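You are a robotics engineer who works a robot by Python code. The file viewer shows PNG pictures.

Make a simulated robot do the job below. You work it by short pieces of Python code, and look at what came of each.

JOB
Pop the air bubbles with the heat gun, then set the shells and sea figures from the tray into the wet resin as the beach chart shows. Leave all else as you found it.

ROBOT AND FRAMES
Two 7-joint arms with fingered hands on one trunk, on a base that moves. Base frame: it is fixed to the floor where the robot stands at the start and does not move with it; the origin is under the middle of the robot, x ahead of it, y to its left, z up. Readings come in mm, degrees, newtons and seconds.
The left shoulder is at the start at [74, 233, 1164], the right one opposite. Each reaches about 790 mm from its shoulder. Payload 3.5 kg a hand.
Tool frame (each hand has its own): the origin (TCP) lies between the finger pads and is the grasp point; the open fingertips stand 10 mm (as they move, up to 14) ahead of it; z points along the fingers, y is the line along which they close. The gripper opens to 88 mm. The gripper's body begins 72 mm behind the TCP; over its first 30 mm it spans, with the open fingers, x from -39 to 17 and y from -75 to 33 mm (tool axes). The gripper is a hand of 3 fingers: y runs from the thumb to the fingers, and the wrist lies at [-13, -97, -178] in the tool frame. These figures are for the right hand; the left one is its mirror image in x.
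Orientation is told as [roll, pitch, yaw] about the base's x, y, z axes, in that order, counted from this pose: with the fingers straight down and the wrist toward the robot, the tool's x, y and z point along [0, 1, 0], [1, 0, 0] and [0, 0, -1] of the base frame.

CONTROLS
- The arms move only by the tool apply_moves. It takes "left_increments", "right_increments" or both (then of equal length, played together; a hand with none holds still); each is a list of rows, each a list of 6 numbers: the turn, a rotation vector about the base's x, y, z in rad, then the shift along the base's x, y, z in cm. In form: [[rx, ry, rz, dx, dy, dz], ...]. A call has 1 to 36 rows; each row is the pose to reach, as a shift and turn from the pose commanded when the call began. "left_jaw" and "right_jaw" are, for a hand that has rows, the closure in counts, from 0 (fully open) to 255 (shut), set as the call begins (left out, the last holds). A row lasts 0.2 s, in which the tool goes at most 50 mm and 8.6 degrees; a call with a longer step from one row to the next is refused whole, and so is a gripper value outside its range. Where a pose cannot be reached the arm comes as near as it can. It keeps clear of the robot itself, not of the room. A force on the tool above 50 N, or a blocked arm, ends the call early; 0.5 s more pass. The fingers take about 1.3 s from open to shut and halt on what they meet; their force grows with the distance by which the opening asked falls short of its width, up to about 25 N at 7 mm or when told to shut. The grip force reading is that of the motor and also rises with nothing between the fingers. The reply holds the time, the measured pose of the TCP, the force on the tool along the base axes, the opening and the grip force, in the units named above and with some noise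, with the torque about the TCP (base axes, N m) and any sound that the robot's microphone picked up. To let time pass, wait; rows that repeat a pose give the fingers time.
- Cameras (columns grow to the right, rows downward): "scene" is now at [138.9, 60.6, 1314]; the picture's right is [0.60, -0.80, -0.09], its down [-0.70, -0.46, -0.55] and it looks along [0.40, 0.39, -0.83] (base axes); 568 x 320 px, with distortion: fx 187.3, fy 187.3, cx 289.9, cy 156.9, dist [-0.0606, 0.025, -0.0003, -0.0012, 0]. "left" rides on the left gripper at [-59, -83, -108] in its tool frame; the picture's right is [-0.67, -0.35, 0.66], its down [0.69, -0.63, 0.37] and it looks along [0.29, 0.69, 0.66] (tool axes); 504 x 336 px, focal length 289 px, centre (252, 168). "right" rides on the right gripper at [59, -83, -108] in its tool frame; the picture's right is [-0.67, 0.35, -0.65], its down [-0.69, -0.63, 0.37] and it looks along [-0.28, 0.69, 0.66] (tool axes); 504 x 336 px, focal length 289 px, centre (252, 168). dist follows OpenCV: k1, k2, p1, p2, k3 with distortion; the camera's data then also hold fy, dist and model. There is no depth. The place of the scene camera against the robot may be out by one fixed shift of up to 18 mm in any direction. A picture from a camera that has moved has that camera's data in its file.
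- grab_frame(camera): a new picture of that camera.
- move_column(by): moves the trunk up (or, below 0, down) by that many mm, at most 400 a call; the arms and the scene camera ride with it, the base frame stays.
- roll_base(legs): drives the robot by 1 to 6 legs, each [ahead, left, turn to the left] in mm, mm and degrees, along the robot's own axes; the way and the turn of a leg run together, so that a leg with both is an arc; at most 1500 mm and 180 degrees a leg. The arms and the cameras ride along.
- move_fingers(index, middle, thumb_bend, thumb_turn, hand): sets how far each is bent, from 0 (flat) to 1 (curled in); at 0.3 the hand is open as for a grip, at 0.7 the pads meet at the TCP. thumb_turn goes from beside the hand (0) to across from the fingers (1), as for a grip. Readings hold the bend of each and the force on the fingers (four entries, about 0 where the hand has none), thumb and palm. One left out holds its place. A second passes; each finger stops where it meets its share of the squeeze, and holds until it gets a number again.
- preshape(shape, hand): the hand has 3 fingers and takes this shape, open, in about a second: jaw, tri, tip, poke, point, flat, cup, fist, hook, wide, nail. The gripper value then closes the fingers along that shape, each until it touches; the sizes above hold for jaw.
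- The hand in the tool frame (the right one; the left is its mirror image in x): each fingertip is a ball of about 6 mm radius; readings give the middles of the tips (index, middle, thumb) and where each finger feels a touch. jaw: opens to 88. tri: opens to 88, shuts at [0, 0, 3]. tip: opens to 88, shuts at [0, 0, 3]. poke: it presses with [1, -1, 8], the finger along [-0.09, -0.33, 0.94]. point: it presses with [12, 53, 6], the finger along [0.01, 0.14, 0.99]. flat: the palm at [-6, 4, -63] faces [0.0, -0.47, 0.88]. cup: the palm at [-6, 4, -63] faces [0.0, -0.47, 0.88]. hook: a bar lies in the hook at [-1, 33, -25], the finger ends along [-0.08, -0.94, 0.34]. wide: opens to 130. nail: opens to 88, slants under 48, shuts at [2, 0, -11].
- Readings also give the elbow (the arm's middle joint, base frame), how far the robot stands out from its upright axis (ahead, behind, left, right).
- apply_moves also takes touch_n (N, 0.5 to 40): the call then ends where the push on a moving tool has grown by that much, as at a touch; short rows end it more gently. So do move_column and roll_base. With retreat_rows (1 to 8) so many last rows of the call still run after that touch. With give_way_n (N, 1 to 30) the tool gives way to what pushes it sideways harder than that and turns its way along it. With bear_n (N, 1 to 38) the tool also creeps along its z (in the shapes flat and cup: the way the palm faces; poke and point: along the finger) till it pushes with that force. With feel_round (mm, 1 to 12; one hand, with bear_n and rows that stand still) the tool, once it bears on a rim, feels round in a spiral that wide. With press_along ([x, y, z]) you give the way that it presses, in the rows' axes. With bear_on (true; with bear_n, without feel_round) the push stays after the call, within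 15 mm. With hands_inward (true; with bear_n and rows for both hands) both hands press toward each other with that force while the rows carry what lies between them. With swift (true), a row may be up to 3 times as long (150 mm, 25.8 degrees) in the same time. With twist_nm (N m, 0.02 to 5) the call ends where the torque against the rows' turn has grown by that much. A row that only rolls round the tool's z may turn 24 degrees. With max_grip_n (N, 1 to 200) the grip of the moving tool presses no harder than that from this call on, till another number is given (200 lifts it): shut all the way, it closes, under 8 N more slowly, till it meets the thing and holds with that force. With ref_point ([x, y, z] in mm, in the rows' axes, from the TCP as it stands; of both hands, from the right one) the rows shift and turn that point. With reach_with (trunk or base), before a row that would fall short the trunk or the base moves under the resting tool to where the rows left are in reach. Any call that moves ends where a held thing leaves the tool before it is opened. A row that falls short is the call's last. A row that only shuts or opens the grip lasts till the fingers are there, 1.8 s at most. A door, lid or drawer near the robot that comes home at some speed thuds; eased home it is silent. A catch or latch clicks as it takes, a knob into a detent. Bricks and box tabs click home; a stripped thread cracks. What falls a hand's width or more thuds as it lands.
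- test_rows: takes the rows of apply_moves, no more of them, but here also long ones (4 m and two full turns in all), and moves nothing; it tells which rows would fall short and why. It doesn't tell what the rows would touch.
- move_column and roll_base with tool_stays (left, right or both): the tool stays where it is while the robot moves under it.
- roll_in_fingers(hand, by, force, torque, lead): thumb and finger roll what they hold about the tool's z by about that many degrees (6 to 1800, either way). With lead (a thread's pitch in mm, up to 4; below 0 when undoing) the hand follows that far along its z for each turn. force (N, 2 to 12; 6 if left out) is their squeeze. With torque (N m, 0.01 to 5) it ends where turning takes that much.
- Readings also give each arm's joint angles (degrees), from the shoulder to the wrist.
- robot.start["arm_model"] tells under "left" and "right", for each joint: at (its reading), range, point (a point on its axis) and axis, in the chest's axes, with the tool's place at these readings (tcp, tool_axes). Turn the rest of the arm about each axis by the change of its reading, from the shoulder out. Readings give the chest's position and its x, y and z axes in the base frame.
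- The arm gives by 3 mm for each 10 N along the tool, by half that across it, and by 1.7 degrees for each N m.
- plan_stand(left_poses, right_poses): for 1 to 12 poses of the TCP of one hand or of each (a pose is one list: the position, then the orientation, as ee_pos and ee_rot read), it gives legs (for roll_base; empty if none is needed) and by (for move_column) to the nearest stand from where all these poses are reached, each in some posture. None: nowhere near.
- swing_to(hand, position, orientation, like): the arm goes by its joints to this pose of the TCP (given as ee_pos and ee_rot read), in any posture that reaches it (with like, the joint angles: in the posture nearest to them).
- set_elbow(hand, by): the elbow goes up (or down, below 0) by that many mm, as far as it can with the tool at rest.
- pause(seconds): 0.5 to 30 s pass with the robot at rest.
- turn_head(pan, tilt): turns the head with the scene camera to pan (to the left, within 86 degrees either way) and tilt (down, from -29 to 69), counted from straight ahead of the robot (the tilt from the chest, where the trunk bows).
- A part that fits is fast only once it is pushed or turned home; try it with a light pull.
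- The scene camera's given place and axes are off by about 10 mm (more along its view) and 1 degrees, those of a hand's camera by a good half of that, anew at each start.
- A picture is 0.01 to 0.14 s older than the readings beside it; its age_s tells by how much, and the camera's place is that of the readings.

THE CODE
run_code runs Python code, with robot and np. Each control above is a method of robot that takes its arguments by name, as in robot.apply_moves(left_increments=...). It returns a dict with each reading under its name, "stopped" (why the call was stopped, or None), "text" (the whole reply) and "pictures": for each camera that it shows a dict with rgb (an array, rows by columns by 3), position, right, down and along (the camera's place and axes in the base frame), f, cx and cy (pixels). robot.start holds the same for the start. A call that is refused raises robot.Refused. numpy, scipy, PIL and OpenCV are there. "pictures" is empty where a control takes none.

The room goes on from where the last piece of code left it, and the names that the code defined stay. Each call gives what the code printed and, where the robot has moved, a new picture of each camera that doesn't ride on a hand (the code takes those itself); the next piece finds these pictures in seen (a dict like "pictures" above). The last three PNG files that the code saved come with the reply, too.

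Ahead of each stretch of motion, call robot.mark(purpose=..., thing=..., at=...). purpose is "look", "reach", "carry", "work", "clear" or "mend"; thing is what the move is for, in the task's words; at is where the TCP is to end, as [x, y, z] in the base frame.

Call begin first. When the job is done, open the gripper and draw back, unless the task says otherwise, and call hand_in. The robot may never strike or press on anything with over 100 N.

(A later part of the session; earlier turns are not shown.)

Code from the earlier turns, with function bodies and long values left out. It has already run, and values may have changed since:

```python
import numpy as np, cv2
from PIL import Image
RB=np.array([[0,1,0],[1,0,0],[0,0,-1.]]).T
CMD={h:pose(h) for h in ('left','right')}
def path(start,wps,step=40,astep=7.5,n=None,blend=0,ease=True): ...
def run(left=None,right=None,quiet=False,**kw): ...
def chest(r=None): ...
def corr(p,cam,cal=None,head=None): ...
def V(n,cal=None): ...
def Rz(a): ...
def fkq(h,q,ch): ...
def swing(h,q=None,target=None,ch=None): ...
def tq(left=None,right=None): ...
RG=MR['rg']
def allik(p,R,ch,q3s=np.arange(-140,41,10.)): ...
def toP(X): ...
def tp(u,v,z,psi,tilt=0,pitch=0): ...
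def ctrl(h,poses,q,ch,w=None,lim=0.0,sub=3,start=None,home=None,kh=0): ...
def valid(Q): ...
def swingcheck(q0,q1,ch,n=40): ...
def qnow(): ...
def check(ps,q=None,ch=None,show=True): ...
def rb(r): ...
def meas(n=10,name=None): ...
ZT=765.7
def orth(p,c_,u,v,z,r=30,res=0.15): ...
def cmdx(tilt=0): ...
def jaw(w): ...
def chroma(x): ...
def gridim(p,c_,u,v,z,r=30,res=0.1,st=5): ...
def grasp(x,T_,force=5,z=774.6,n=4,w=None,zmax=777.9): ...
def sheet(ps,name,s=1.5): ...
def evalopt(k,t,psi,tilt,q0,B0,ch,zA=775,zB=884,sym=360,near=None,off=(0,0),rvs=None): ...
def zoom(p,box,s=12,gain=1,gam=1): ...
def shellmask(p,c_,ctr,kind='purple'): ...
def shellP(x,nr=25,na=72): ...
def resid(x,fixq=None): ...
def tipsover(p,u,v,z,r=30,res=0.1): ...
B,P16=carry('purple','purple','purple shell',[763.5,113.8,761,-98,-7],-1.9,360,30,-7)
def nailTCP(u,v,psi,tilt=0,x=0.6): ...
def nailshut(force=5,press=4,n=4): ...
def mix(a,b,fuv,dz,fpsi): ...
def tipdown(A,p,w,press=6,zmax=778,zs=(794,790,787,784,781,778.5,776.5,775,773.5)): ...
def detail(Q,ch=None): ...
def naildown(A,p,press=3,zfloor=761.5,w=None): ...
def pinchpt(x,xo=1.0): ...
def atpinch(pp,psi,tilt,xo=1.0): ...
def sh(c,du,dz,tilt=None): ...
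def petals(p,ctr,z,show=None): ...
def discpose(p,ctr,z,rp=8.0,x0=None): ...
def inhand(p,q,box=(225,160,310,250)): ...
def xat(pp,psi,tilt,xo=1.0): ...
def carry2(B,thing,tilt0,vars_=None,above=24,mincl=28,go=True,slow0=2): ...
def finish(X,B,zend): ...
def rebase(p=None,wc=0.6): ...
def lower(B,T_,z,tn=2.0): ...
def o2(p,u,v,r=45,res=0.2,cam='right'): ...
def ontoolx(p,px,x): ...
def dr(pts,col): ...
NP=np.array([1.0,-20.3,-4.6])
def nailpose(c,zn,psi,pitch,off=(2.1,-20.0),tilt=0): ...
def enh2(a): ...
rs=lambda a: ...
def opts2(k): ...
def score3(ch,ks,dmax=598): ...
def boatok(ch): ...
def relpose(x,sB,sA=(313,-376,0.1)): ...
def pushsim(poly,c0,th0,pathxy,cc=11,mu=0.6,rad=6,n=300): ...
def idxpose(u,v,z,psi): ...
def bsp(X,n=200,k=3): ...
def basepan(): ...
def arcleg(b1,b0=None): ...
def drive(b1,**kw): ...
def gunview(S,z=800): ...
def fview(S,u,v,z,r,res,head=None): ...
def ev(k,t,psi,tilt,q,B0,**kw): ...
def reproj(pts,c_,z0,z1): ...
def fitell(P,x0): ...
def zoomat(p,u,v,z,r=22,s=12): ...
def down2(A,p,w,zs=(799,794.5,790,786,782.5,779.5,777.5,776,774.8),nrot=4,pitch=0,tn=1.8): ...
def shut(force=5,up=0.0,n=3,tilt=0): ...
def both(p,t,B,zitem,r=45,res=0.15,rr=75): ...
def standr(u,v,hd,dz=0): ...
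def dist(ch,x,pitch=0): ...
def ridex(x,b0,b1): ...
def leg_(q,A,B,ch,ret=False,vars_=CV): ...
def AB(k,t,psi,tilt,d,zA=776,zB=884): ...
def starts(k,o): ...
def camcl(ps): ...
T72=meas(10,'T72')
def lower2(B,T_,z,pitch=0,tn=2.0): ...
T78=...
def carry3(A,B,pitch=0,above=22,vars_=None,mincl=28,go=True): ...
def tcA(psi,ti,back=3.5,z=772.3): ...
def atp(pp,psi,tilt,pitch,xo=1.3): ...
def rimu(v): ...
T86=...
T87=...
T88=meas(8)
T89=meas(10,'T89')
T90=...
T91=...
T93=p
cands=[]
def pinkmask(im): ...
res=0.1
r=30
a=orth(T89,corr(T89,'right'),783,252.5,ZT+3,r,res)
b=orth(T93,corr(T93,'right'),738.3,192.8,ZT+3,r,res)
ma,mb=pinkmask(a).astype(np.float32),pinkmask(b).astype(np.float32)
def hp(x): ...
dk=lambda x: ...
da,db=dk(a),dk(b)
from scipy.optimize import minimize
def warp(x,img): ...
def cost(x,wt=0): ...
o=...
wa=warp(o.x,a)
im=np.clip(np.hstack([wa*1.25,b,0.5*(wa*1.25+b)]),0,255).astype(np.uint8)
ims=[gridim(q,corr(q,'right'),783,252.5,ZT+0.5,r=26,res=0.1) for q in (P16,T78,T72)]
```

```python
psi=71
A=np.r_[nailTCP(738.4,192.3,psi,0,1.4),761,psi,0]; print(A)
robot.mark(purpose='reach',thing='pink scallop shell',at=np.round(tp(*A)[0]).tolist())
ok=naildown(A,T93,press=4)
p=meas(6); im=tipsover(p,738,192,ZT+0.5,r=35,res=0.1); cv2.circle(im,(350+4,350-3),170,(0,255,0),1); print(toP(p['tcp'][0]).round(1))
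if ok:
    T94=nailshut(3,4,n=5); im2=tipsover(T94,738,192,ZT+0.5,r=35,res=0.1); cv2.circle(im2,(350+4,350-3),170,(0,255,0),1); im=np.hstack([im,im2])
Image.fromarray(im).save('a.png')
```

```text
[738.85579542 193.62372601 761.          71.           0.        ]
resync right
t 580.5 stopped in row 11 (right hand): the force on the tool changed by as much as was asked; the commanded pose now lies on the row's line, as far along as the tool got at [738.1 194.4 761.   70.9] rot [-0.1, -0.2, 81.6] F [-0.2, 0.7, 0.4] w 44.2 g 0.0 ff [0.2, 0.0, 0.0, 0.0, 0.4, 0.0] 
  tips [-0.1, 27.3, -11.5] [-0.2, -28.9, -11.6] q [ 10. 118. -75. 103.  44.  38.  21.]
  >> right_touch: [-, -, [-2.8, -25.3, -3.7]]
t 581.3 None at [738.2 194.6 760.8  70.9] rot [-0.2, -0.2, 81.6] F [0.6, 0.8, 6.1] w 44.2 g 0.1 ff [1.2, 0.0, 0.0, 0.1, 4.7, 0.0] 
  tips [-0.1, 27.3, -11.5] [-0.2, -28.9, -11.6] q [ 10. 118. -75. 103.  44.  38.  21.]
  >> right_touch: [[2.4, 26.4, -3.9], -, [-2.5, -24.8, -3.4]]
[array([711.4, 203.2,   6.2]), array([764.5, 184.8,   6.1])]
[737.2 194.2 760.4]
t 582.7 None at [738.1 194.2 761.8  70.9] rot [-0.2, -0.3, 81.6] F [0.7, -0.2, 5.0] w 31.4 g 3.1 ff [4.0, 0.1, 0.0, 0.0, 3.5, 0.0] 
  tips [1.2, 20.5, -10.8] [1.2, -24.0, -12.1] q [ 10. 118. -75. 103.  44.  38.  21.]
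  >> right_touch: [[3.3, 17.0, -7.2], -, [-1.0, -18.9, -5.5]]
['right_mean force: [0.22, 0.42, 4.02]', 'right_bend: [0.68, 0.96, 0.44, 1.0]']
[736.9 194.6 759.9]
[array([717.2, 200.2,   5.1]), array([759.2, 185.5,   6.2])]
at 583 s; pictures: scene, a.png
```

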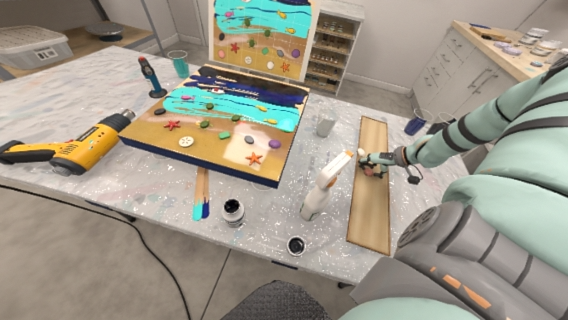

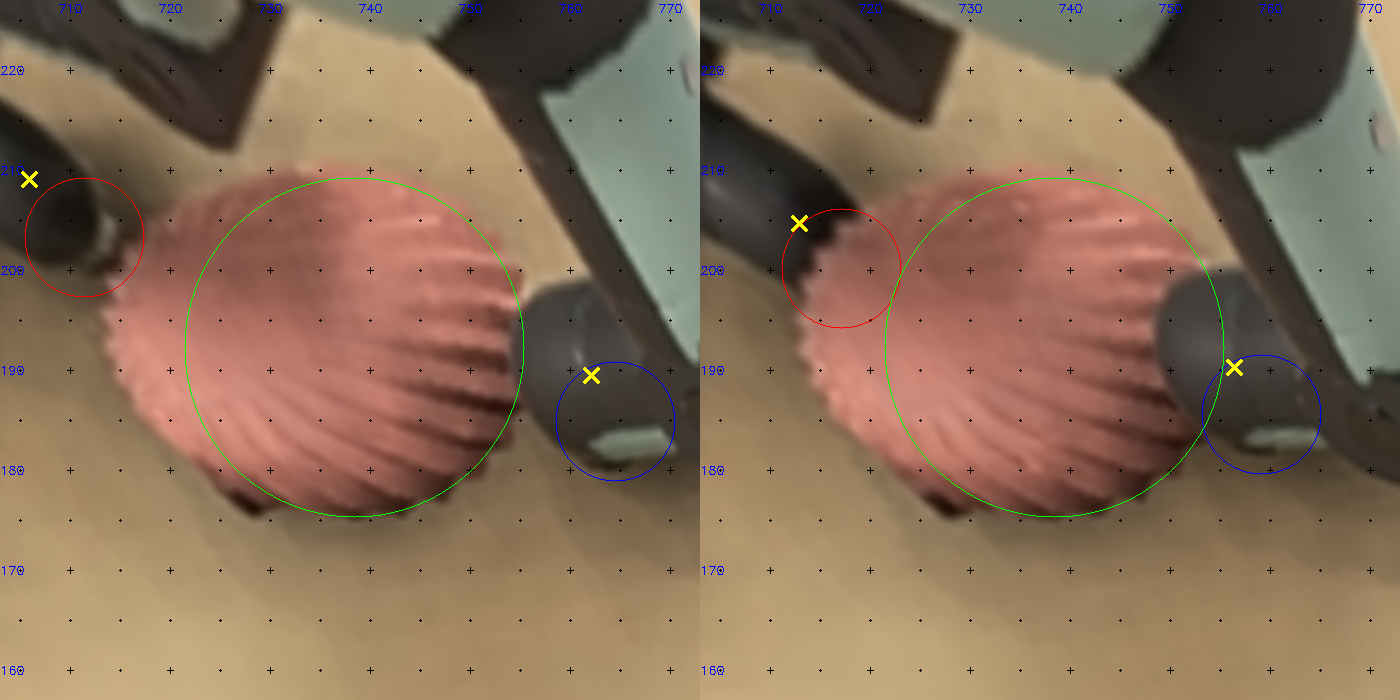

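```python
ims=[]
for q in (T94,T93):
    im=gridim(q,corr(q,'right'),700,190,769.2,r=30,res=0.1)
    for v in range(160,221,10): cv2.drawMarker(im,(int((rimu(v)-670)/0.1),int((220-v)/0.1)),(0,255,0),1,10,1)
    ims.append(im)
Image.fromarray(np.hstack(ims)).save('a.png')
P_,R_=CMD['right']; print(cmdx(), toP(P_+R_@NP), toP(T94['tcp'][0]+T94['tcp'][1]@NP))
```

```text
[738.13395589 194.43382722 761.          70.9          0.        ] [757.00162472 186.8335582  765.52735943] [755.72760536 186.96313595 764.43285826]
at 583 s; pictures: a.png
```

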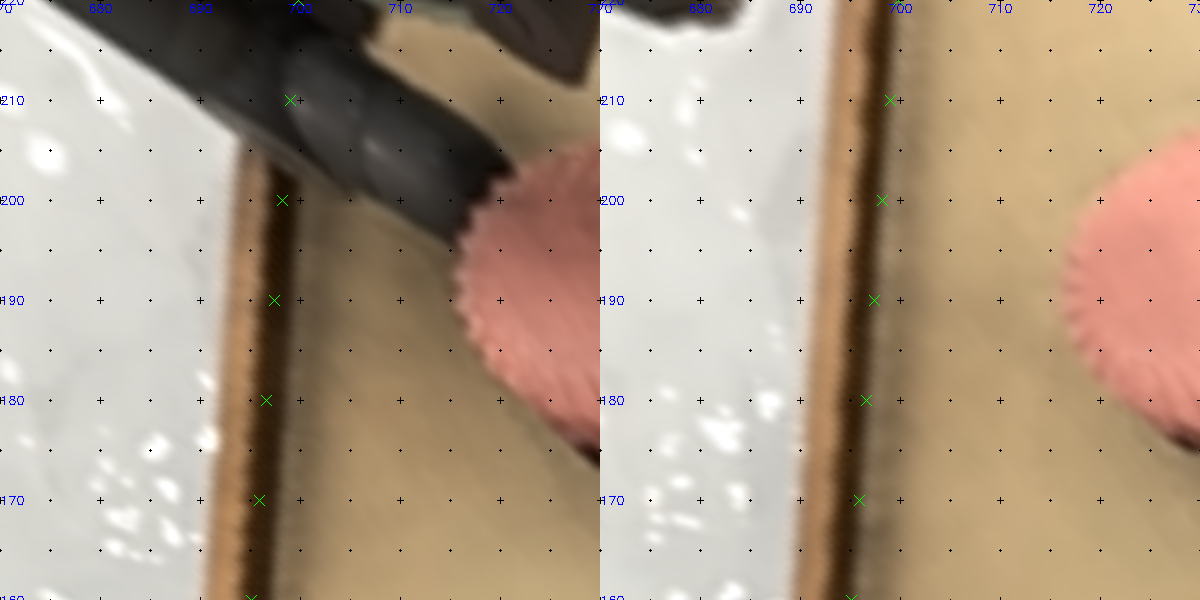

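```python
rebase(T94); P_,R_=CMD['right']; n0=toP(P_+R_@NP); print(n0)
def thumbpose(n,psi,pitch):
    P_,R_=tp(*n,psi,0,pitch); return (P_-R_@NP,R_)
hd=lambda a: np.array([np.cos(np.radians(a)),np.sin(np.radians(a)),0])
seq=[(0,71,-1.5),(0.2,71,-4.5),(0.5,70.5,-7.5),(1.2,69,-10),(2.4,66,-11.5),(4,62.5,-12),(6,59,-12),(8,56.8,-12),(9.5,56,-12)]
ps=[thumbpose(n0+s*hd(156),a,b) for s,a,b in seq]; Q=check(ps); print(tq(right=ps))
robot.mark(purpose='work',thing='pink scallop shell',at=np.round(ps[-1][0]).tolist())
r=run(right=ps,bear_n=3.5,press_along=[0,0,-1],quiet=True); rb(r)
T95=meas(10); print(toP(T95['tcp'][0]).round(1))
Image.fromarray(inhand(T94,T95)).save('b.png')
Image.fromarray(tipsover(T95,720,202,ZT+3.5,r=40,res=0.1)).save('a.png')
```

```text
[756.2317123  186.86868907 765.21244762]
n 9 err 0.0 cl {} mar 30 q2 dq 5 end [ 11. 116. -81. 107.  70.  49.  -0.]
every row is in reach
t 584.9 None at [731.2 203.  765.8  56.3] rot [0.0, -11.8, 67.0] F [-0.2, -2.3, 3.7] w 31.1 g 3.1 ff [2.2, 0.0, 0.0, 0.0, 5.0, 0.1] 
  tips [1.2, 20.5, -10.8] [-0.2, -23.5, -11.4] q [ 10. 116. -81. 107.  70.  50.  -0.]
  >> right_touch: [[2.1, 15.2, -8.8], -, [-1.9, -21.2, -5.2]]
[731.6 203.1 764. ]
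[array([716.1, 212.1,  13.1]), array([752.8, 189.2,   4.6])]
at 585 s; pictures: scene, b.png, a.png
```

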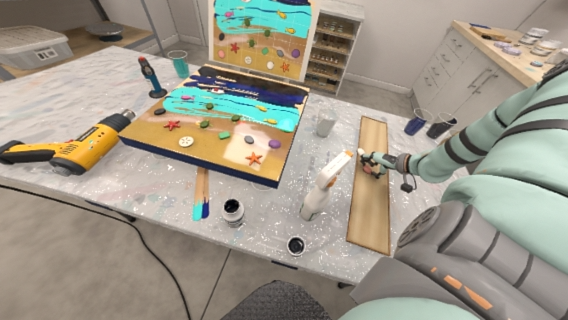

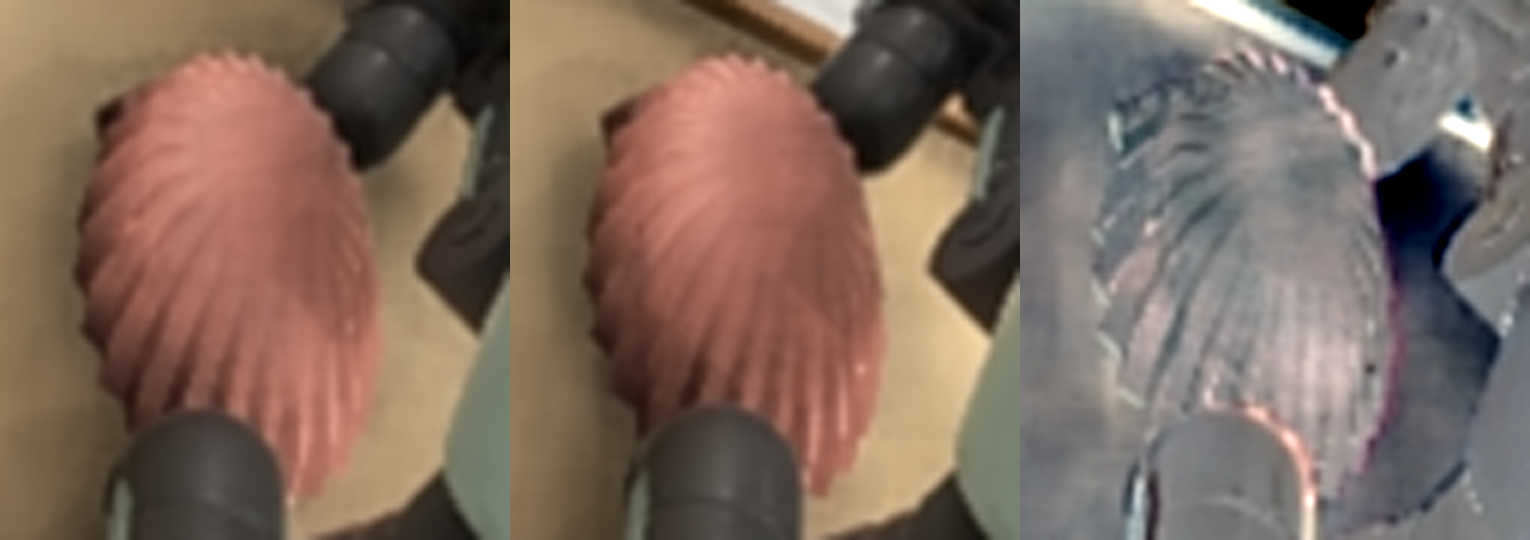

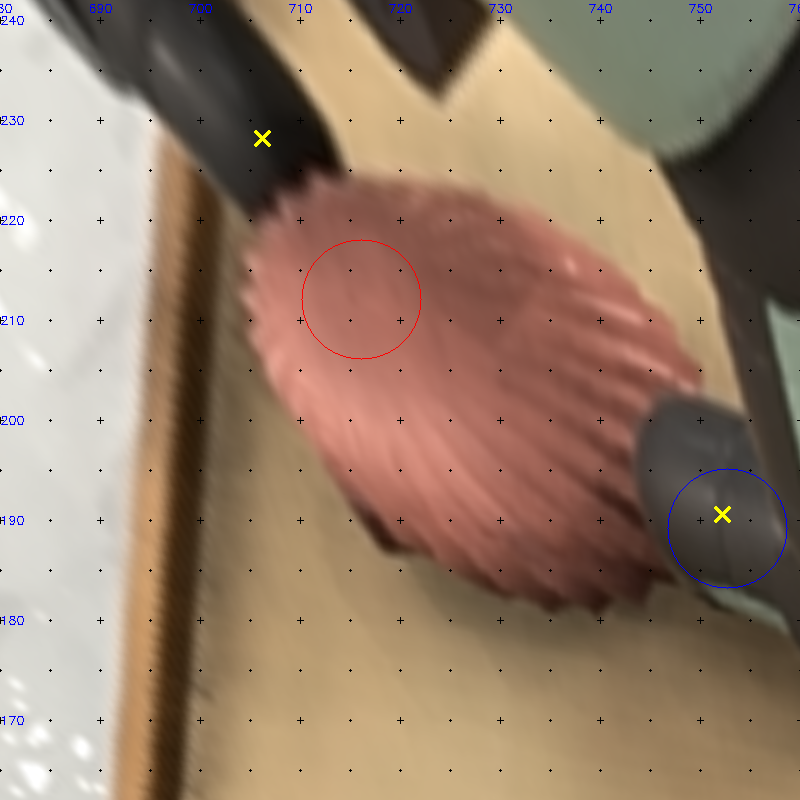

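```python
P_,R_=CMD['right']; n1=toP(P_+R_@NP); print(n1)
seq=[(1.5,-12),(4.5,-12),(8.5,-12),(13,-12),(17.5,-12),(21.5,-11.7),(24.8,-11),(27.2,-10),(28.4,-9.2)]
ps=[thumbpose(n1+s*hd(160),56,b) for s,b in seq]; Q=check(ps); print(tq(right=ps))
robot.mark(purpose='work',thing='pink scallop shell',at=np.round(ps[-1][0]).tolist())
r=run(right=ps,bear_n=3.5,press_along=[0,0,-1],quiet=True); rb(r)
T96=meas(10); print(toP(T96['tcp'][0]).round(1))
Image.fromarray(inhand(T95,T96)).save('b.png')
Image.fromarray(tipsover(T96,705,208,ZT+3.5,r=40,res=0.1)).save('a.png')
```

```text
[747.55303046 190.73268718 765.21244762]
n 9 err 0.0 cl {} mar 31 q2 dq 2 end [ 13. 116. -77. 108.  74.  38.   3.]
every row is in reach
t 587.1 None at [705.1 212.9 764.6  56.3] rot [-0.3, -9.1, 67.0] F [-0.6, -2.0, 3.4] w 31.1 g 3.1 ff [2.5, 0.0, 0.0, 0.0, 5.0, 0.1] 
  tips [1.2, 20.5, -10.8] [-0.2, -23.5, -11.4] q [ 13. 116. -77. 108.  74.  39.   2.]
  >> right_touch: [[1.6, 16.4, -9.2], -, [-0.6, -18.7, -6.1]]
[705.9 212.7 763.7]
[array([689.7, 221.9,  11.9]), array([726.7, 198.9,   5.6])]
at 587 s; pictures: scene, b.png, a.png
```

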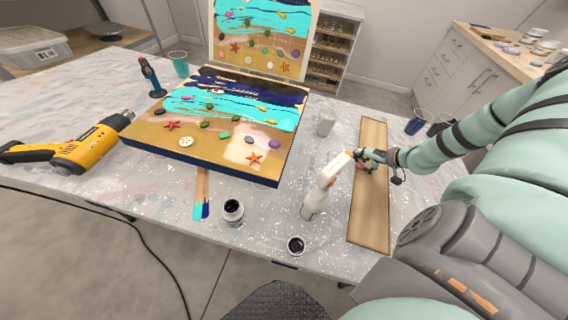

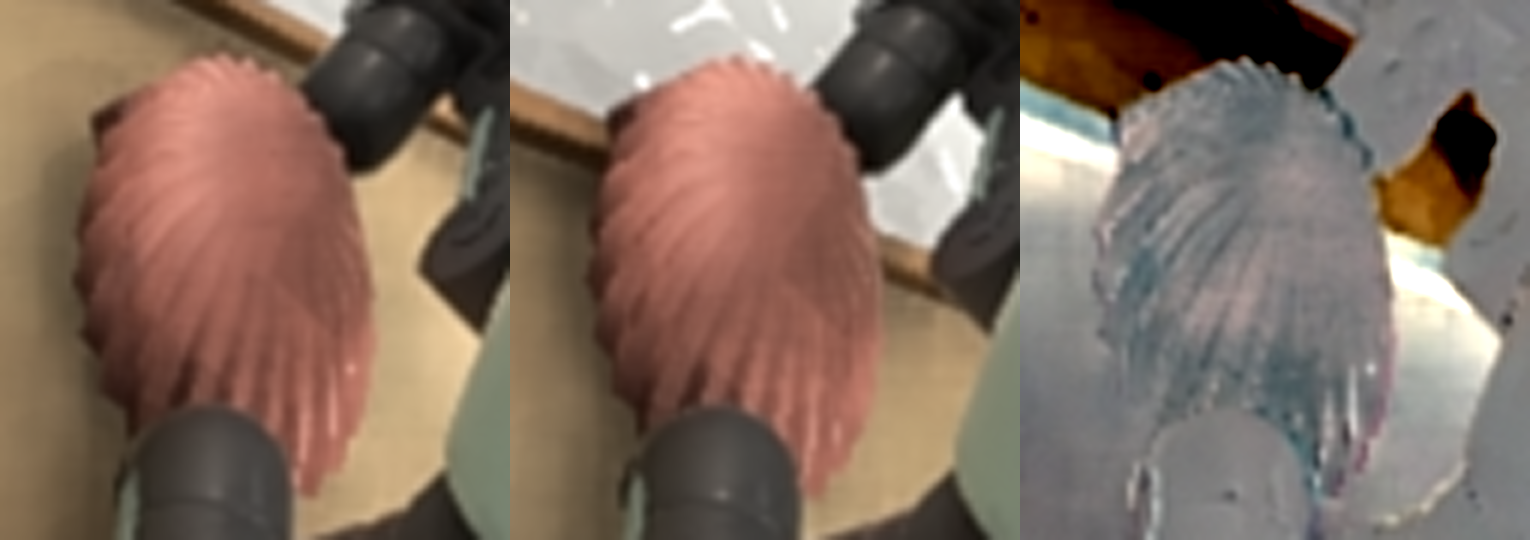

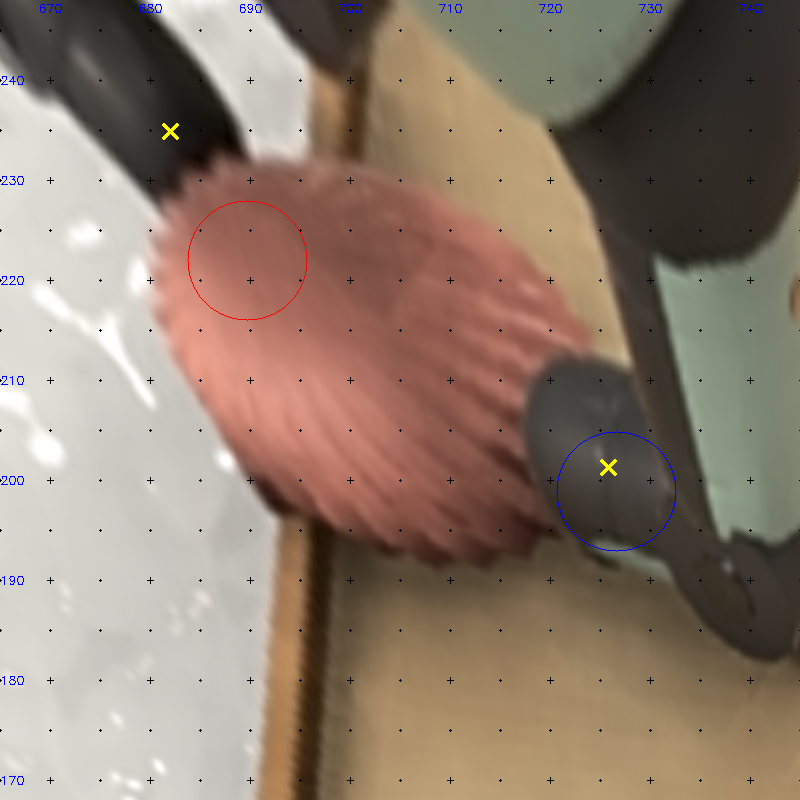

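```python
ch=chest()
for nm,t in (('scal hover',tp(708,211,800,-4.5)),('white hover',tp(713,273,800,-4.5)),('scal tgt',tp(42.7,35.9,869,99.5)),('white tgt',tp(302,36,869,88.5))):
    Q=allik(*t,ch); Q=Q[valid(Q)]; print(nm); print(Q.round())
```

```text
scal hover
[[ 106.  130. -140.  126.   43.  -57.  121.]
 [  92.  126. -130.  127.   40.  -54.  127.]
 [  80.  124. -120.  127.   39.  -52.  131.]
 [  68.  123. -110.  128.   38.  -51.  135.]
 [  57.  122. -100.  128.   37.  -50.  138.]
 [  46.  122.  -90.  128.   36.  -48.  141.]
 [  35.  122.  -80.  128.   35.  -47.  144.]
 [  24.  123.  -70.  128.   34.  -46.  147.]
 [  12.  124.  -60.  127.   32.  -45.  151.]
 [  -0.  126.  -50.  127.   29.  -43.  156.]
 [ -14.  130.  -40.  126.   24.  -41.  165.]
 [ -50.   78.   30.  124.   54.  -71.  110.]
 [ -14.   32.   40.  126.   56. -108.   74.]]
white hover
[[ 107.  123. -140.  112. -156.   47.  -92.]
 [  94.  121. -130.  113. -156.   45.  -87.]
 [  83.  119. -120.  114. -156.   43.  -83.]
 [  71.  119. -110.  114. -156.   42.  -80.]
 [  60.  118. -100.  114. -156.   41.  -77.]
 [  49.  118.  -90.  114. -156.   40.  -75.]
 [  39.  118.  -80.  114. -156.   39.  -72.]
 [  28.  119.  -70.  114. -156.   38.  -70.]
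 [  16.  119.  -60.  114. -157.   37.  -66.]
 [   5.  121.  -50.  113. -157.   35.  -62.]
 [  -8.  123.  -40.  112. -160.   33.  -55.]
 [ 107.  123. -140.  112.   49.  -47.  113.]
 [  94.  121. -130.  113.   47.  -45.  117.]
 [  83.  119. -120.  114.   46.  -43.  120.]
 [  71.  119. -110.  114.   46.  -42.  122.]
 [  60.  118. -100.  114.   45.  -41.  124.]
 [  49.  118.  -90.  114.   45.  -40.  126.]
 [  39.  118.  -80.  114.   44.  -39.  128.]
 [  28.  119.  -70.  114.   43.  -38.  130.]
 [  16.  119.  -60.  114.   42.  -37.  133.]
 [   5.  121.  -50.  113.   41.  -35.  136.]
 [  -8.  123.  -40.  112.   37.  -33.  142.]
 [ -24.  129.  -30.  112.   28.  -29.  156.]
 [ -24.   60.   30.  112.   60.  -85.   84.]
 [  -8.   40.   40.  112.   56. -102.   68.]]
scal tgt
[[ 112.   16. -140.   35.   -8.   42.  125.]
 [ 110.   18. -130.   35.  -23.   42.  131.]
 [ 107.   20. -120.   35.  -37.   43.  135.]
 [ 105.   21. -110.   35.  -51.   45.  139.]
 [ 102.   22. -100.   35.  -64.   48.  142.]
 [  99.   22.  -90.   35.  -77.   51.  144.]
 [  96.   22.  -80.   35.  -88.   55.  144.]
 [  93.   21.  -70.   35. -100.   59.  144.]
 [  91.   20.  -60.   35. -111.   63.  143.]
 [  88.   18.  -50.   35. -121.   66.  141.]
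 [  86.   16.  -40.   35. -132.   70.  139.]
 [  85.   13.  -30.   34. -142.   74.  136.]
 [  83.   11.  -20.   34. -153.   77.  132.]
 [  86.   -6.   40.   34.  152.   86.  112.]
 [ 105.   21. -110.   35.  153.  -45.  -17.]
 [ 102.   22. -100.   35.  141.  -48.  -13.]
 [  99.   22.  -90.   35.  130.  -51.   -9.]
 [  96.   22.  -80.   35.  121.  -55.   -7.]
 [  93.   21.  -70.   35.  112.  -59.   -5.]
 [  91.   20.  -60.   35.  103.  -63.   -3.]
 [  88.   18.  -50.   35.   95.  -66.   -3.]
 [  86.   16.  -40.   35.   87.  -70.   -3.]
 [  85.   13.  -30.   34.   79.  -74.   -3.]
 [  83.   11.  -20.   34.   71.  -77.   -4.]
 [  83.    8.  -10.   34.   63.  -80.   -6.]
 [  82.    5.    0.   34.   55.  -82.   -8.]
 [  83.    2.   10.   34.   46.  -84.  -10.]
 [  83.   -1.   20.   34.   38.  -85.  -13.]
 [  85.   -4.   30.   34.   30.  -86.  -16.]
 [  86.   -6.   40.   34.   21.  -86.  -19.]]
white tgt
[[ 129.   64. -140.  119. -144.   17. -103.]
 [ 122.   69. -130.  119. -133.   23. -121.]
 [ 115.   72. -120.  120. -129.   29. -132.]
 [ 107.   75. -110.  120. -128.   35. -139.]
 [  99.   76. -100.  120. -128.   40. -145.]
 [  91.   76.  -90.  120. -128.   45. -150.]
 [  83.   76.  -80.  120. -129.   50. -155.]
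 [  75.   75.  -70.  120. -131.   55. -159.]
 [  67.   72.  -60.  120. -133.   61. -164.]
 [  41.   47.  -20.  118. -156.   98.  163.]
 [  38.    5.   10.  118.  148.  143.  102.]
 [  41.   -8.   20.  118.  126.  153.   80.]
 [  46.  -19.   30.  119.  112.  155.   65.]
 [ 129.   64. -140.  119.   45.  -17.   86.]
 [ 122.   69. -130.  119.   59.  -23.   70.]
 [ 115.   72. -120.  120.   66.  -29.   63.]
 [ 107.   75. -110.  120.   70.  -35.   59.]
 [  99.   76. -100.  120.   73.  -40.   56.]
 [  91.   76.  -90.  120.   75.  -45.   53.]
 [  83.   76.  -80.  120.   77.  -50.   52.]
 [  75.   75.  -70.  120.   79.  -55.   50.]
 [  67.   72.  -60.  120.   80.  -61.   49.]
 [  60.   69.  -50.  119.   81.  -68.   47.]
 [  53.   64.  -40.  119.   82.  -76.   46.]
 [  47.   57.  -30.  119.   83.  -86.   45.]
 [  41.   47.  -20.  118.   84.  -98.   43.]
 [  38.   34.  -10.  118.   83. -112.   41.]
 [  37.   20.    0.  118.   82. -128.   39.]
 [  38.    5.   10.  118.   80. -143.   35.]
 [  41.   -8.   20.  118.   74. -153.   28.]
 [  46.  -19.   30.  119.   65. -155.   17.]]
at 587 s; pictures: none, as the robot has not moved
```

```python
res_=[]
c0=cmdx()
for z0,psi0,pt0 in ((790,56,-9),(800,50,-9),(815,45,-12),(815,40,0),(830,35,-10),(850,30,-10),(800,40,-20),(815,30,-25)):
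    s=tp(c0[0]+1,c0[1],z0,psi0,0,pt0); q0=ctrl('right',path(CMD['right'],[s],step=10),qnow(),ch,sub=2)[-1][0]
    for nm,(u,v) in (('S',(708,212)),('W',(713,274))):
      for z1 in (795,815,840):
        t=tp(u,v,z1,-4.5); Q=allik(*t,ch); Q=Q[valid(Q)&(Q[:,5]<0)&(Q[:,2]<-45)&(Q[:,2]>-115)]
        for q1 in Q:
            d,T_=swingcheck(q0,q1,ch); res_.append((z0,psi0,pt0,nm,z1,round(q1[2]),d,round(T_[:,2].min()),q0.round(),q1.round()))
ok_=[x for x in res_ if x[6]['dev']<190 and x[7]>785 and x[6]['selfc']>10]
ok_.sort(key=lambda x:x[6]['L']+(x[0]-765)+(x[4]-765))
for x in ok_[:14]: print(x)
print(len(ok_),len(res_)); print(RG)
```

```text
(790, 56, -9, 'W', 840, -110, {'dev': 5, 'sink': 1, 'cl': 96, 'tcl': 126, 'selfc': 318, 'L': 89}, 789, array([ 13., 121., -76., 110.,  72.,  39.,   7.]), array([  79.,  125., -110.,  116.,   57.,  -46.,  109.]))
(790, 56, -9, 'W', 840, -100, {'dev': 8, 'sink': 3, 'cl': 96, 'tcl': 126, 'selfc': 318, 'L': 95}, 787, array([ 13., 121., -76., 110.,  72.,  39.,   7.]), array([  67.,  124., -100.,  117.,   56.,  -43.,  112.]))
(790, 56, -9, 'S', 840, -110, {'dev': 35, 'sink': 2, 'cl': 59, 'tcl': 151, 'selfc': 310, 'L': 99}, 788, array([ 13., 121., -76., 110.,  72.,  39.,   7.]), array([  77.,  130., -110.,  130.,   49.,  -53.,  121.]))
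(790, 56, -9, 'W', 840, -90, {'dev': 11, 'sink': 4, 'cl': 96, 'tcl': 126, 'selfc': 318, 'L': 101}, 786, array([ 13., 121., -76., 110.,  72.,  39.,   7.]), array([ 55., 124., -90., 117.,  55., -41., 115.]))
(800, 50, -9, 'W', 840, -110, {'dev': 12, 'sink': 3, 'cl': 92, 'tcl': 126, 'selfc': 318, 'L': 98}, 797, array([ 14., 123., -77., 114.,  83.,  37.,   2.]), array([  79.,  125., -110.,  116.,   57.,  -46.,  109.]))
(815, 40, 0, 'W', 815, -110, {'dev': 22, 'sink': 18, 'cl': 88, 'tcl': 126, 'selfc': 309, 'L': 108}, 797, array([ 14., 128., -71., 118., 104.,  20.,   3.]), array([  74.,  121., -110.,  115.,   50.,  -43.,  117.]))
(815, 40, 0, 'W', 815, -100, {'dev': 24, 'sink': 19, 'cl': 86, 'tcl': 126, 'selfc': 309, 'L': 113}, 796, array([ 14., 128., -71., 118., 104.,  20.,   3.]), array([  63.,  120., -100.,  115.,   49.,  -42.,  119.]))
(790, 56, -9, 'W', 840, -50, {'dev': 16, 'sink': 3, 'cl': 99, 'tcl': 126, 'selfc': 300, 'L': 115}, 787, array([ 13., 121., -76., 110.,  72.,  39.,   7.]), array([  4., 129., -50., 115.,  44., -29., 135.]))
(800, 50, -9, 'W', 840, -100, {'dev': 16, 'sink': 5, 'cl': 90, 'tcl': 126, 'selfc': 318, 'L': 106}, 795, array([ 14., 123., -77., 114.,  83.,  37.,   2.]), array([  67.,  124., -100.,  117.,   56.,  -43.,  112.]))
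(815, 40, 0, 'W', 815, -90, {'dev': 26, 'sink': 20, 'cl': 85, 'tcl': 126, 'selfc': 309, 'L': 117}, 795, array([ 14., 128., -71., 118., 104.,  20.,   3.]), array([ 51., 120., -90., 115.,  48., -40., 122.]))
(815, 40, 0, 'W', 840, -110, {'dev': 12, 'sink': 1, 'cl': 85, 'tcl': 126, 'selfc': 309, 'L': 94}, 814, array([ 14., 128., -71., 118., 104.,  20.,   3.]), array([  79.,  125., -110.,  116.,   57.,  -46.,  109.]))
(815, 40, 0, 'W', 815, -80, {'dev': 27, 'sink': 20, 'cl': 84, 'tcl': 126, 'selfc': 309, 'L': 120}, 795, array([ 14., 128., -71., 118., 104.,  20.,   3.]), array([ 40., 120., -80., 115.,  47., -39., 124.]))
(800, 50, -9, 'W', 840, -90, {'dev': 19, 'sink': 7, 'cl': 89, 'tcl': 126, 'selfc': 318, 'L': 112}, 793, array([ 14., 123., -77., 114.,  83.,  37.,   2.]), array([ 55., 124., -90., 117.,  55., -41., 115.]))
(815, 40, 0, 'W', 815, -70, {'dev': 28, 'sink': 21, 'cl': 83, 'tcl': 126, 'selfc': 309, 'L': 122}, 794, array([ 14., 128., -71., 118., 104.,  20.,   3.]), array([ 29., 121., -70., 115.,  46., -37., 127.]))
148 336
[[ -66.  170.]
 [ -23.  147.]
 [-147.  147.]
 [   2.  144.]
 [-164.  164.]
 [-164.  164.]
 [-172.  172.]]
at 587 s; pictures: none, as the robot has not moved
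```

```python
FP=np.array([[0,28,-11],[0,-29,-11],[0,50,-40],[0,-52,-40],[-20,30,-30],[59,-83,-108]])
def tipmin(q0,q1):
    Q=q0+np.linspace(0,1,40)[:,None]*(q1-q0); z=[]
    for q in Q:
        a,B,_,_=fkq('right',q,ch); z.append((a+FP@B.T)[:,2]-np.array([6,6,10,10,10,35]))
    return np.array(z).min(0).round()
Aw=np.array([713,274,770,-4.5,0.]); Bw=np.array([302,36,879.7,88.5,-7.]); As=np.array([708,212,770,-4.5,0.]); Bs=np.array([42.7,35.9,879.7,99.5,-7.])
for z0,z1 in ((800,830),(810,820),(815,830)):
  s=tp(c0[0]+1,c0[1]+4,z0,50,0,-7); q0=ctrl('right',path(CMD['right'],[s],step=10),qnow(),ch,sub=2)[-1][0]
  t=tp(713,274,z1,-4.5); Q=allik(*t,ch); Q=Q[valid(Q)&(Q[:,5]<0)&(Q[:,2]<-45)&(Q[:,2]>-115)]
  for q1 in Q:
    d,T_=swingcheck(q0,q1,ch); line=(z0,z1,round(q1[2]),d['L'],d['dev'],tipmin(q0,q1).min())
    if z0==810:
        qa=ctrl('right',path(t,[tp(*Aw)],step=20),q1,ch,sub=2)[-1][0]
        l1=leg_(qa,Aw,Bw,ch); l2=leg_(l1[4],As,Bw,ch,ret=True); l3=leg_(l2[4],As,Bs,ch)
        line+=(l1[:4],l2[:4],l3[:4],l3[4].round())
    print(line)
```

```text
(800, 830, -110, 92, 12, np.float64(796.0))
(800, 830, -100, 100, 16, np.float64(793.0))
(800, 830, -90, 105, 19, np.float64(791.0))
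(800, 830, -80, 110, 21, np.float64(790.0))
(800, 830, -70, 113, 22, np.float64(789.0))
(800, 830, -60, 115, 23, np.float64(789.0))
(800, 830, -50, 118, 23, np.float64(790.0))
(810, 820, -110, 97, 19, np.float64(794.0), (19, (250, 1030, 1), 56, 10), (22, (210, 1000, 1), 57, 6), (33, (210, 975, 0), 45, 5), array([ 91.,  23., -63.,  45.,  94., -61.,   5.]))
(810, 820, -100, 104, 22, np.float64(792.0), (24, (210, 975, 0), 46, 7), (23, (210, 1000, 1), 57, 5), (46, (210, 975, 0), 33, 4), array([ 88.,  21., -53.,  45.,  87., -66.,   5.]))
(810, 820, -90, 109, 24, np.float64(790.0), (37, (250, 1030, -1), 44, 4), (24, (210, 1000, 1), 57, 5), (50, (210, 1000, 1), 29, 5), array([ 86.,  20., -49.,  45.,  83., -68.,   5.]))
(810, 820, -80, 113, 26, np.float64(789.0), (10000, (210, 975, 0), 56, -7), (10000, (210, 975, 0), 56, -7), (10000, (210, 975, 0), 48, -61), array([-79., 202.,  78.,  17., 146., -53., -20.]))
(810, 820, -70, 116, 28, np.float64(788.0), (10000, (210, 975, 0), 56, -17), (10000, (210, 975, 0), 56, -16), (10000, (210, 975, 0), 50, -66), array([-71., 213., -13.,  19.,  40.,  53., 115.]))
(810, 820, -60, 118, 28, np.float64(788.0), (10000, (210, 975, 0), 56, -18), (10000, (210, 975, 0), 56, -18), (10000, (210, 975, 0), 52, -64), array([-70., 211.,  -2.,  19.,  29.,  51., 117.]))
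(810, 820, -50, 120, 29, np.float64(789.0), (10000, (210, 975, 0), 56, -19), (10000, (210, 975, 0), 56, -19), (10000, (210, 975, 0), 56, -62), array([-70., 209.,  13.,  18.,  13.,  50., 120.]))
(815, 830, -110, 90, 14, np.float64(804.0))
(815, 830, -100, 97, 18, np.float64(801.0))
(815, 830, -90, 102, 20, np.float64(799.0))
(815, 830, -80, 107, 23, np.float64(798.0))
(815, 830, -70, 110, 24, np.float64(797.0))
(815, 830, -60, 113, 25, np.float64(797.0))
(815, 830, -50, 115, 25, np.float64(797.0))
at 587 s; pictures: none, as the robot has not moved
```

```python
P_,R_=CMD['right']; c0=cmdx()
s=tp(c0[0]+1,c0[1]+4,802,50,0,-7)
robot.mark(purpose='clear',thing='pink scallop shell',at=np.round(s[0]).tolist())
r=run(right=[(P_+[0,0,0.6],R_)],right_jaw=jaw(45),quiet=True); rb(r)
ps=[(P_+[0,0,3],R_),(P_+[0,0,9],R_),(P_+[0,0,18],R_),tp(c0[0]+0.5,c0[1]+1.5,793,54,0,-8.5),tp(c0[0]+1,c0[1]+3.3,800,51,0,-7.5),s]
r=run(right=ps,quiet=True); rb(r)
T97=meas(12); print(toP(T97['tcp'][0]).round(1))
Image.fromarray(cv2.resize(T97['rgb'],None,fx=2,fy=2,interpolation=cv2.INTER_CUBIC)).save('b.png')
Image.fromarray(tipsover(T97,705,210,ZT+2,r=35,res=0.1)).save('a.png')
```

```text
t 588.7 None at [703.6 213.2 766.1  56.3] rot [-0.3, -9.1, 67.0] F [1.3, 1.6, 6.0] w 46.1 g 0.0 ff [0.0, 0.0, 0.0, 0.0, 5.6, 0.1] 
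  tips [-0.1, 27.4, -10.9] [0.1, -30.0, -11.4] q [ 13. 117. -77. 108.  74.  39.   3.]
  >> right_touch: [-, -, [-2.8, -28.0, -3.6]]
t 590.3 None at [705.9 217.5 800.6  50.1] rot [0.0, -6.9, 60.8] F [-1.3, -0.5, 0.1] w 43.9 g 0.1 ff [0.1, 0.1, 0.0, 0.0, 0.0, 0.0] 
  tips [-0.1, 27.4, -10.9] [0.5, -29.3, -10.6] q [ 13. 124. -76. 114.  81.  35.   7.]
[705.8 217.  801.4]
[array([686.1, 233.7,  49.9]), array([728.7, 197. ,  42.6])]
at 590 s; pictures: scene, b.png, a.png
```

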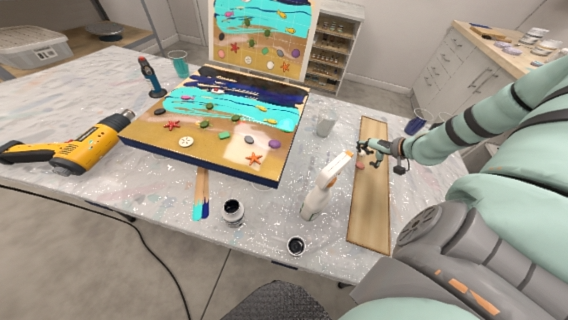

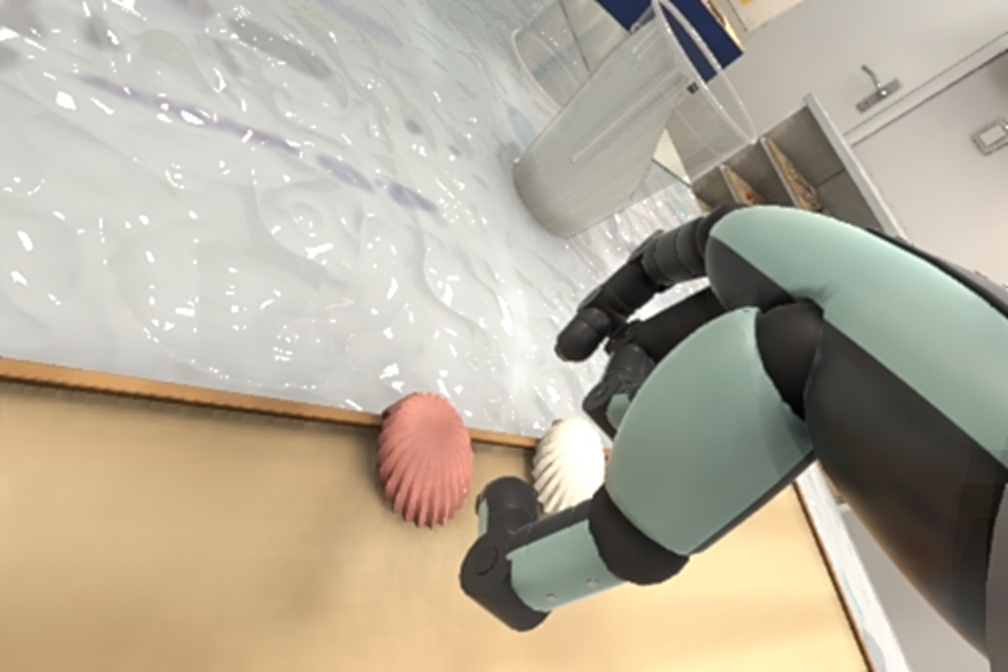

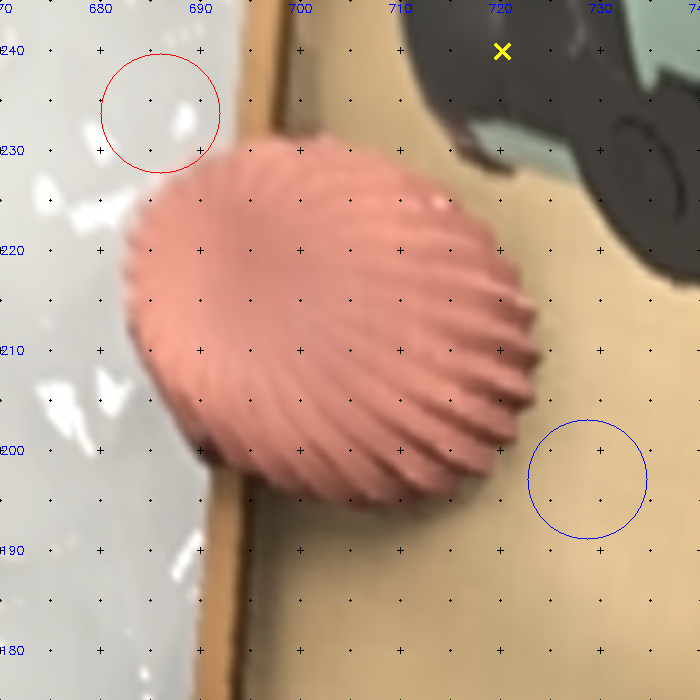

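```python
ch=chest(); q0=qnow()
t=tp(713,274,822,-4.5); Q=allik(*t,ch,q3s=np.array([-115.,-112,-108])); Q=Q[valid(Q)&(Q[:,5]<0)]
q1=Q[1]; d,T_=swingcheck(q0,q1,ch); print(q1.round(),d,tipmin(q0,q1))
robot.mark(purpose='reach',thing='white shell',at=np.round(tp(713,274,761,-4.5)[0]).tolist())
r=swing('right',q=q1,target=t); rb(r)
T98=meas(12); print(toP(T98['tcp'][0]).round(1))
Image.fromarray(cv2.resize(T98['rgb'],None,fx=2,fy=2,interpolation=cv2.INTER_CUBIC)).save('b.png')
Image.fromarray(tipsover(T98,710,245,ZT+2,r=55,res=0.11)).save('a.png')
```

```text
[  78.  122. -112.  115.   52.  -44.  114.] {'dev': 16, 'sink': 11, 'cl': 99, 'tcl': 126, 'selfc': 319, 'L': 96} [792. 801. 813. 826. 805. 865.]
t 592.4 stopped None
right [937.6, -510.0, 821.9] [0.0, 0.0, 6.3] F [0.5, 0.8, 0.2] T [-0.02, 0.01, -0.03] w 43.9 g 0.1 ff [0.0, 0.0, 0.0, 0.1, 0.0, 0.1] 
   q [71.4, 122.7, -106.6, 115.8, 51.2, -42.6, 115.4] elb [730.3, -701.4, 1207.0]
t 592.4 None at [712.4 274.5 821.9  -4.4] rot [0.0, 0.0, 6.3] F [0.5, 0.8, 0.2] w 43.9 g 0.1 ff [0.0, 0.0, 0.0, 0.1, 0.0, 0.1] 
  tips [-0.1, 27.4, -10.9] [0.5, -29.3, -10.6] q [  71.  123. -107.  116.   51.  -43.  115.]
[712.5 274.1 820.6]
[array([714.7, 301.4,  65.7]), array([709.7, 244.9,  65.5])]
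at 592 s; pictures: scene, b.png, a.png
```

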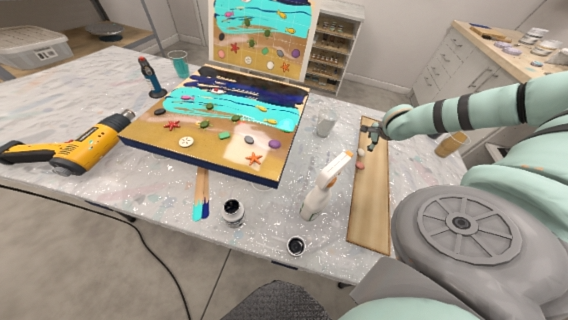

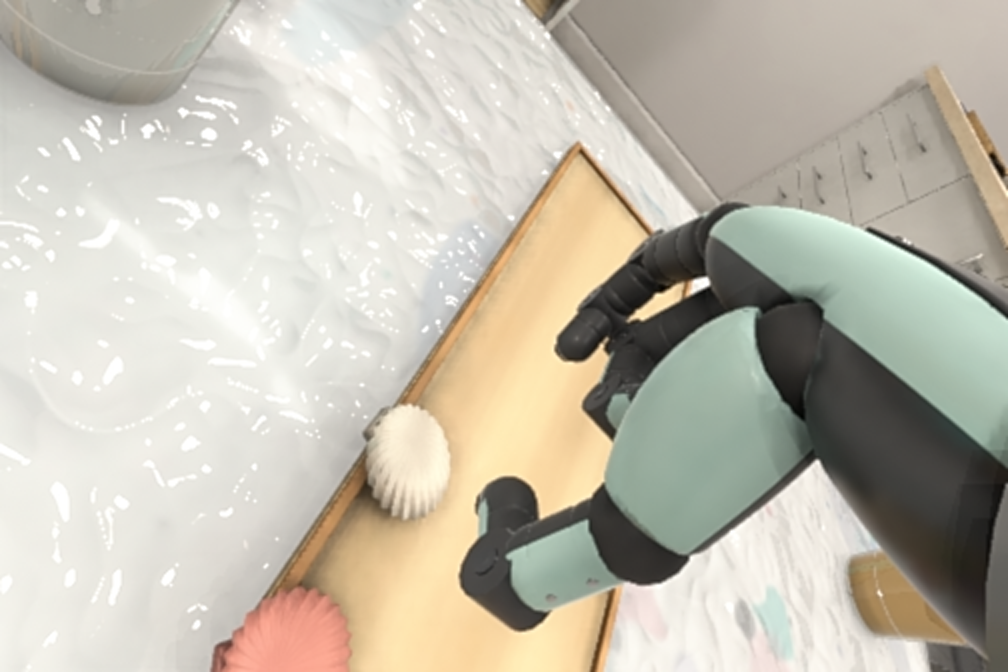

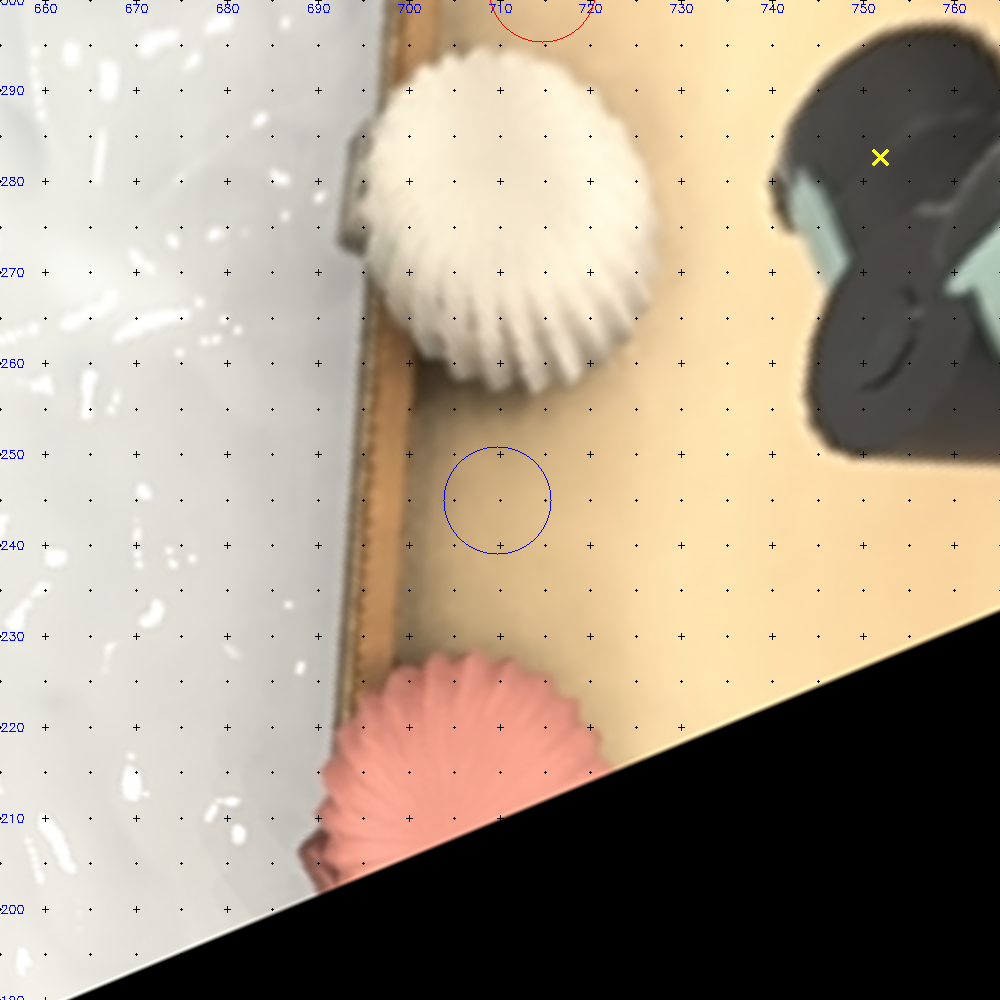

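```python
rebase(T98); psi=-4.5
A=np.r_[nailTCP(710.6,274.5,psi,0,1.0),761,psi,0]; print(A)
ps=path(CMD['right'],[tp(A[0],A[1],786,psi)],step=14)
r=run(right=ps,quiet=True); rb(r)
T99=meas(12); print(toP(T99['tcp'][0]).round(1))
Image.fromarray(tipsover(T99,710,274,ZT+2,r=38,res=0.09)).save('a.png')
# earlier second pinches for comparison
for k in sorted([k for k in globals() if k[0]=='T' and k[1:].isdigit()],key=lambda k:int(k[1:])):
    q=globals()[k]
    try:
        P_,R_=q['tcp']; M=Rz(-10.7)@R_@RB.T; ps_=np.degrees(np.arctan2(M[1,0],M[0,0]))
        if abs(ps_+4.5)<5: print(k,q['r']['t'],toP(P_).round(1),round(ps_,1),q['r']['right_width'],q['r']['right_grasp_force'],[l for l in q['r']['text'].split('\n') if l.startswith('right_touch')])
    except Exception as e: pass
```

```text
[711.59691733 274.4215409  761.          -4.5          0.        ]
t 593.5 None at [712.2 273.6 787.3  -4.3] rot [0.0, 0.0, 6.4] F [0.2, -0.4, 0.9] w 43.9 g 0.1 ff [0.0, 0.1, 0.0, 0.0, 0.0, 0.0] 
  tips [-0.1, 27.4, -10.9] [0.5, -29.3, -10.6] q [  70.  117. -110.  113.   42.  -41.  125.]
[711.5 273.6 787.4]
[array([713.7, 300.9,  32.5]), array([708.8, 244.4,  32.4])]
T9 182.6 [781.8 190.1 796.4] -8.7 40.5 0.1 []
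T10 185.7 [781.3 197.1 775.5] -8.7 19.1 4.7 ['right_touch: [[0.2, 12.4, 4.6], -, [-0.2, -12.0, 2.8]]']
T43 304.0 [670.9 213.2 756. ] -4.6 32.1 3.0 ['right_touch: [[2.8, 17.9, -8.6], -, [1.6, -18.9, -9.5]]']
T44 305.7 [682.2 213.1 763.3] -4.6 32.3 3.3 ['right_touch: [[1.3, 17.9, -9.7], -, [-0.1, -20.2, -7.0]]']
T45 308.1 [683.  211.7 755.7] -4.5 44.5 0.2 ['right_touch: [-, [-8.4, 6.3, -19.4], -]']
T46 309.5 [682.4 211.3 758.2] -4.5 33.8 2.5 ['right_touch: [[1.1, 17.3, -11.2], -, [0.2, -18.6, -11.7]]']
T47 310.5 [682.6 211.2 766.8] -4.4 32.9 2.8 ['right_touch: [[0.9, 17.1, -10.0], -, [0.6, -18.8, -10.7]]']
T48 313.5 [682.6 211.2 766.8] -4.4 32.9 2.3 ['right_touch: [[1.0, 16.2, -9.7], -, [0.7, -19.3, -11.1]]']
T53 339.2 [703.1 181.7 778.7] -4.4 43.9 0.0 []
T54 344.6 [703.5 182.5 761. ] -4.4 31.1 2.6 ['right_touch: [[2.7, 17.4, -6.4], -, [0.6, -17.6, -10.6]]']
T55 345.6 [701.4 180.9 769.5] -4.5 30.6 2.4 ['right_touch: [[0.3, 15.8, -9.3], -, [1.3, -17.4, -10.7]]']
T56 347.6 [701.4 180.7 769.3] -4.5 30.6 3.0 ['right_touch: [[1.0, 15.8, -9.1], -, [0.3, -18.3, -11.0]]']
T63 416.0 [781.6 388.8 803.7] 0.0 28.0 0.1 []
T98 592.4 [712.5 274.1 820.6] -4.5 43.9 0.1 []
T99 593.5 [711.5 273.6 787.4] -4.4 43.9 0.1 []
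at 594 s; pictures: scene, a.png
```

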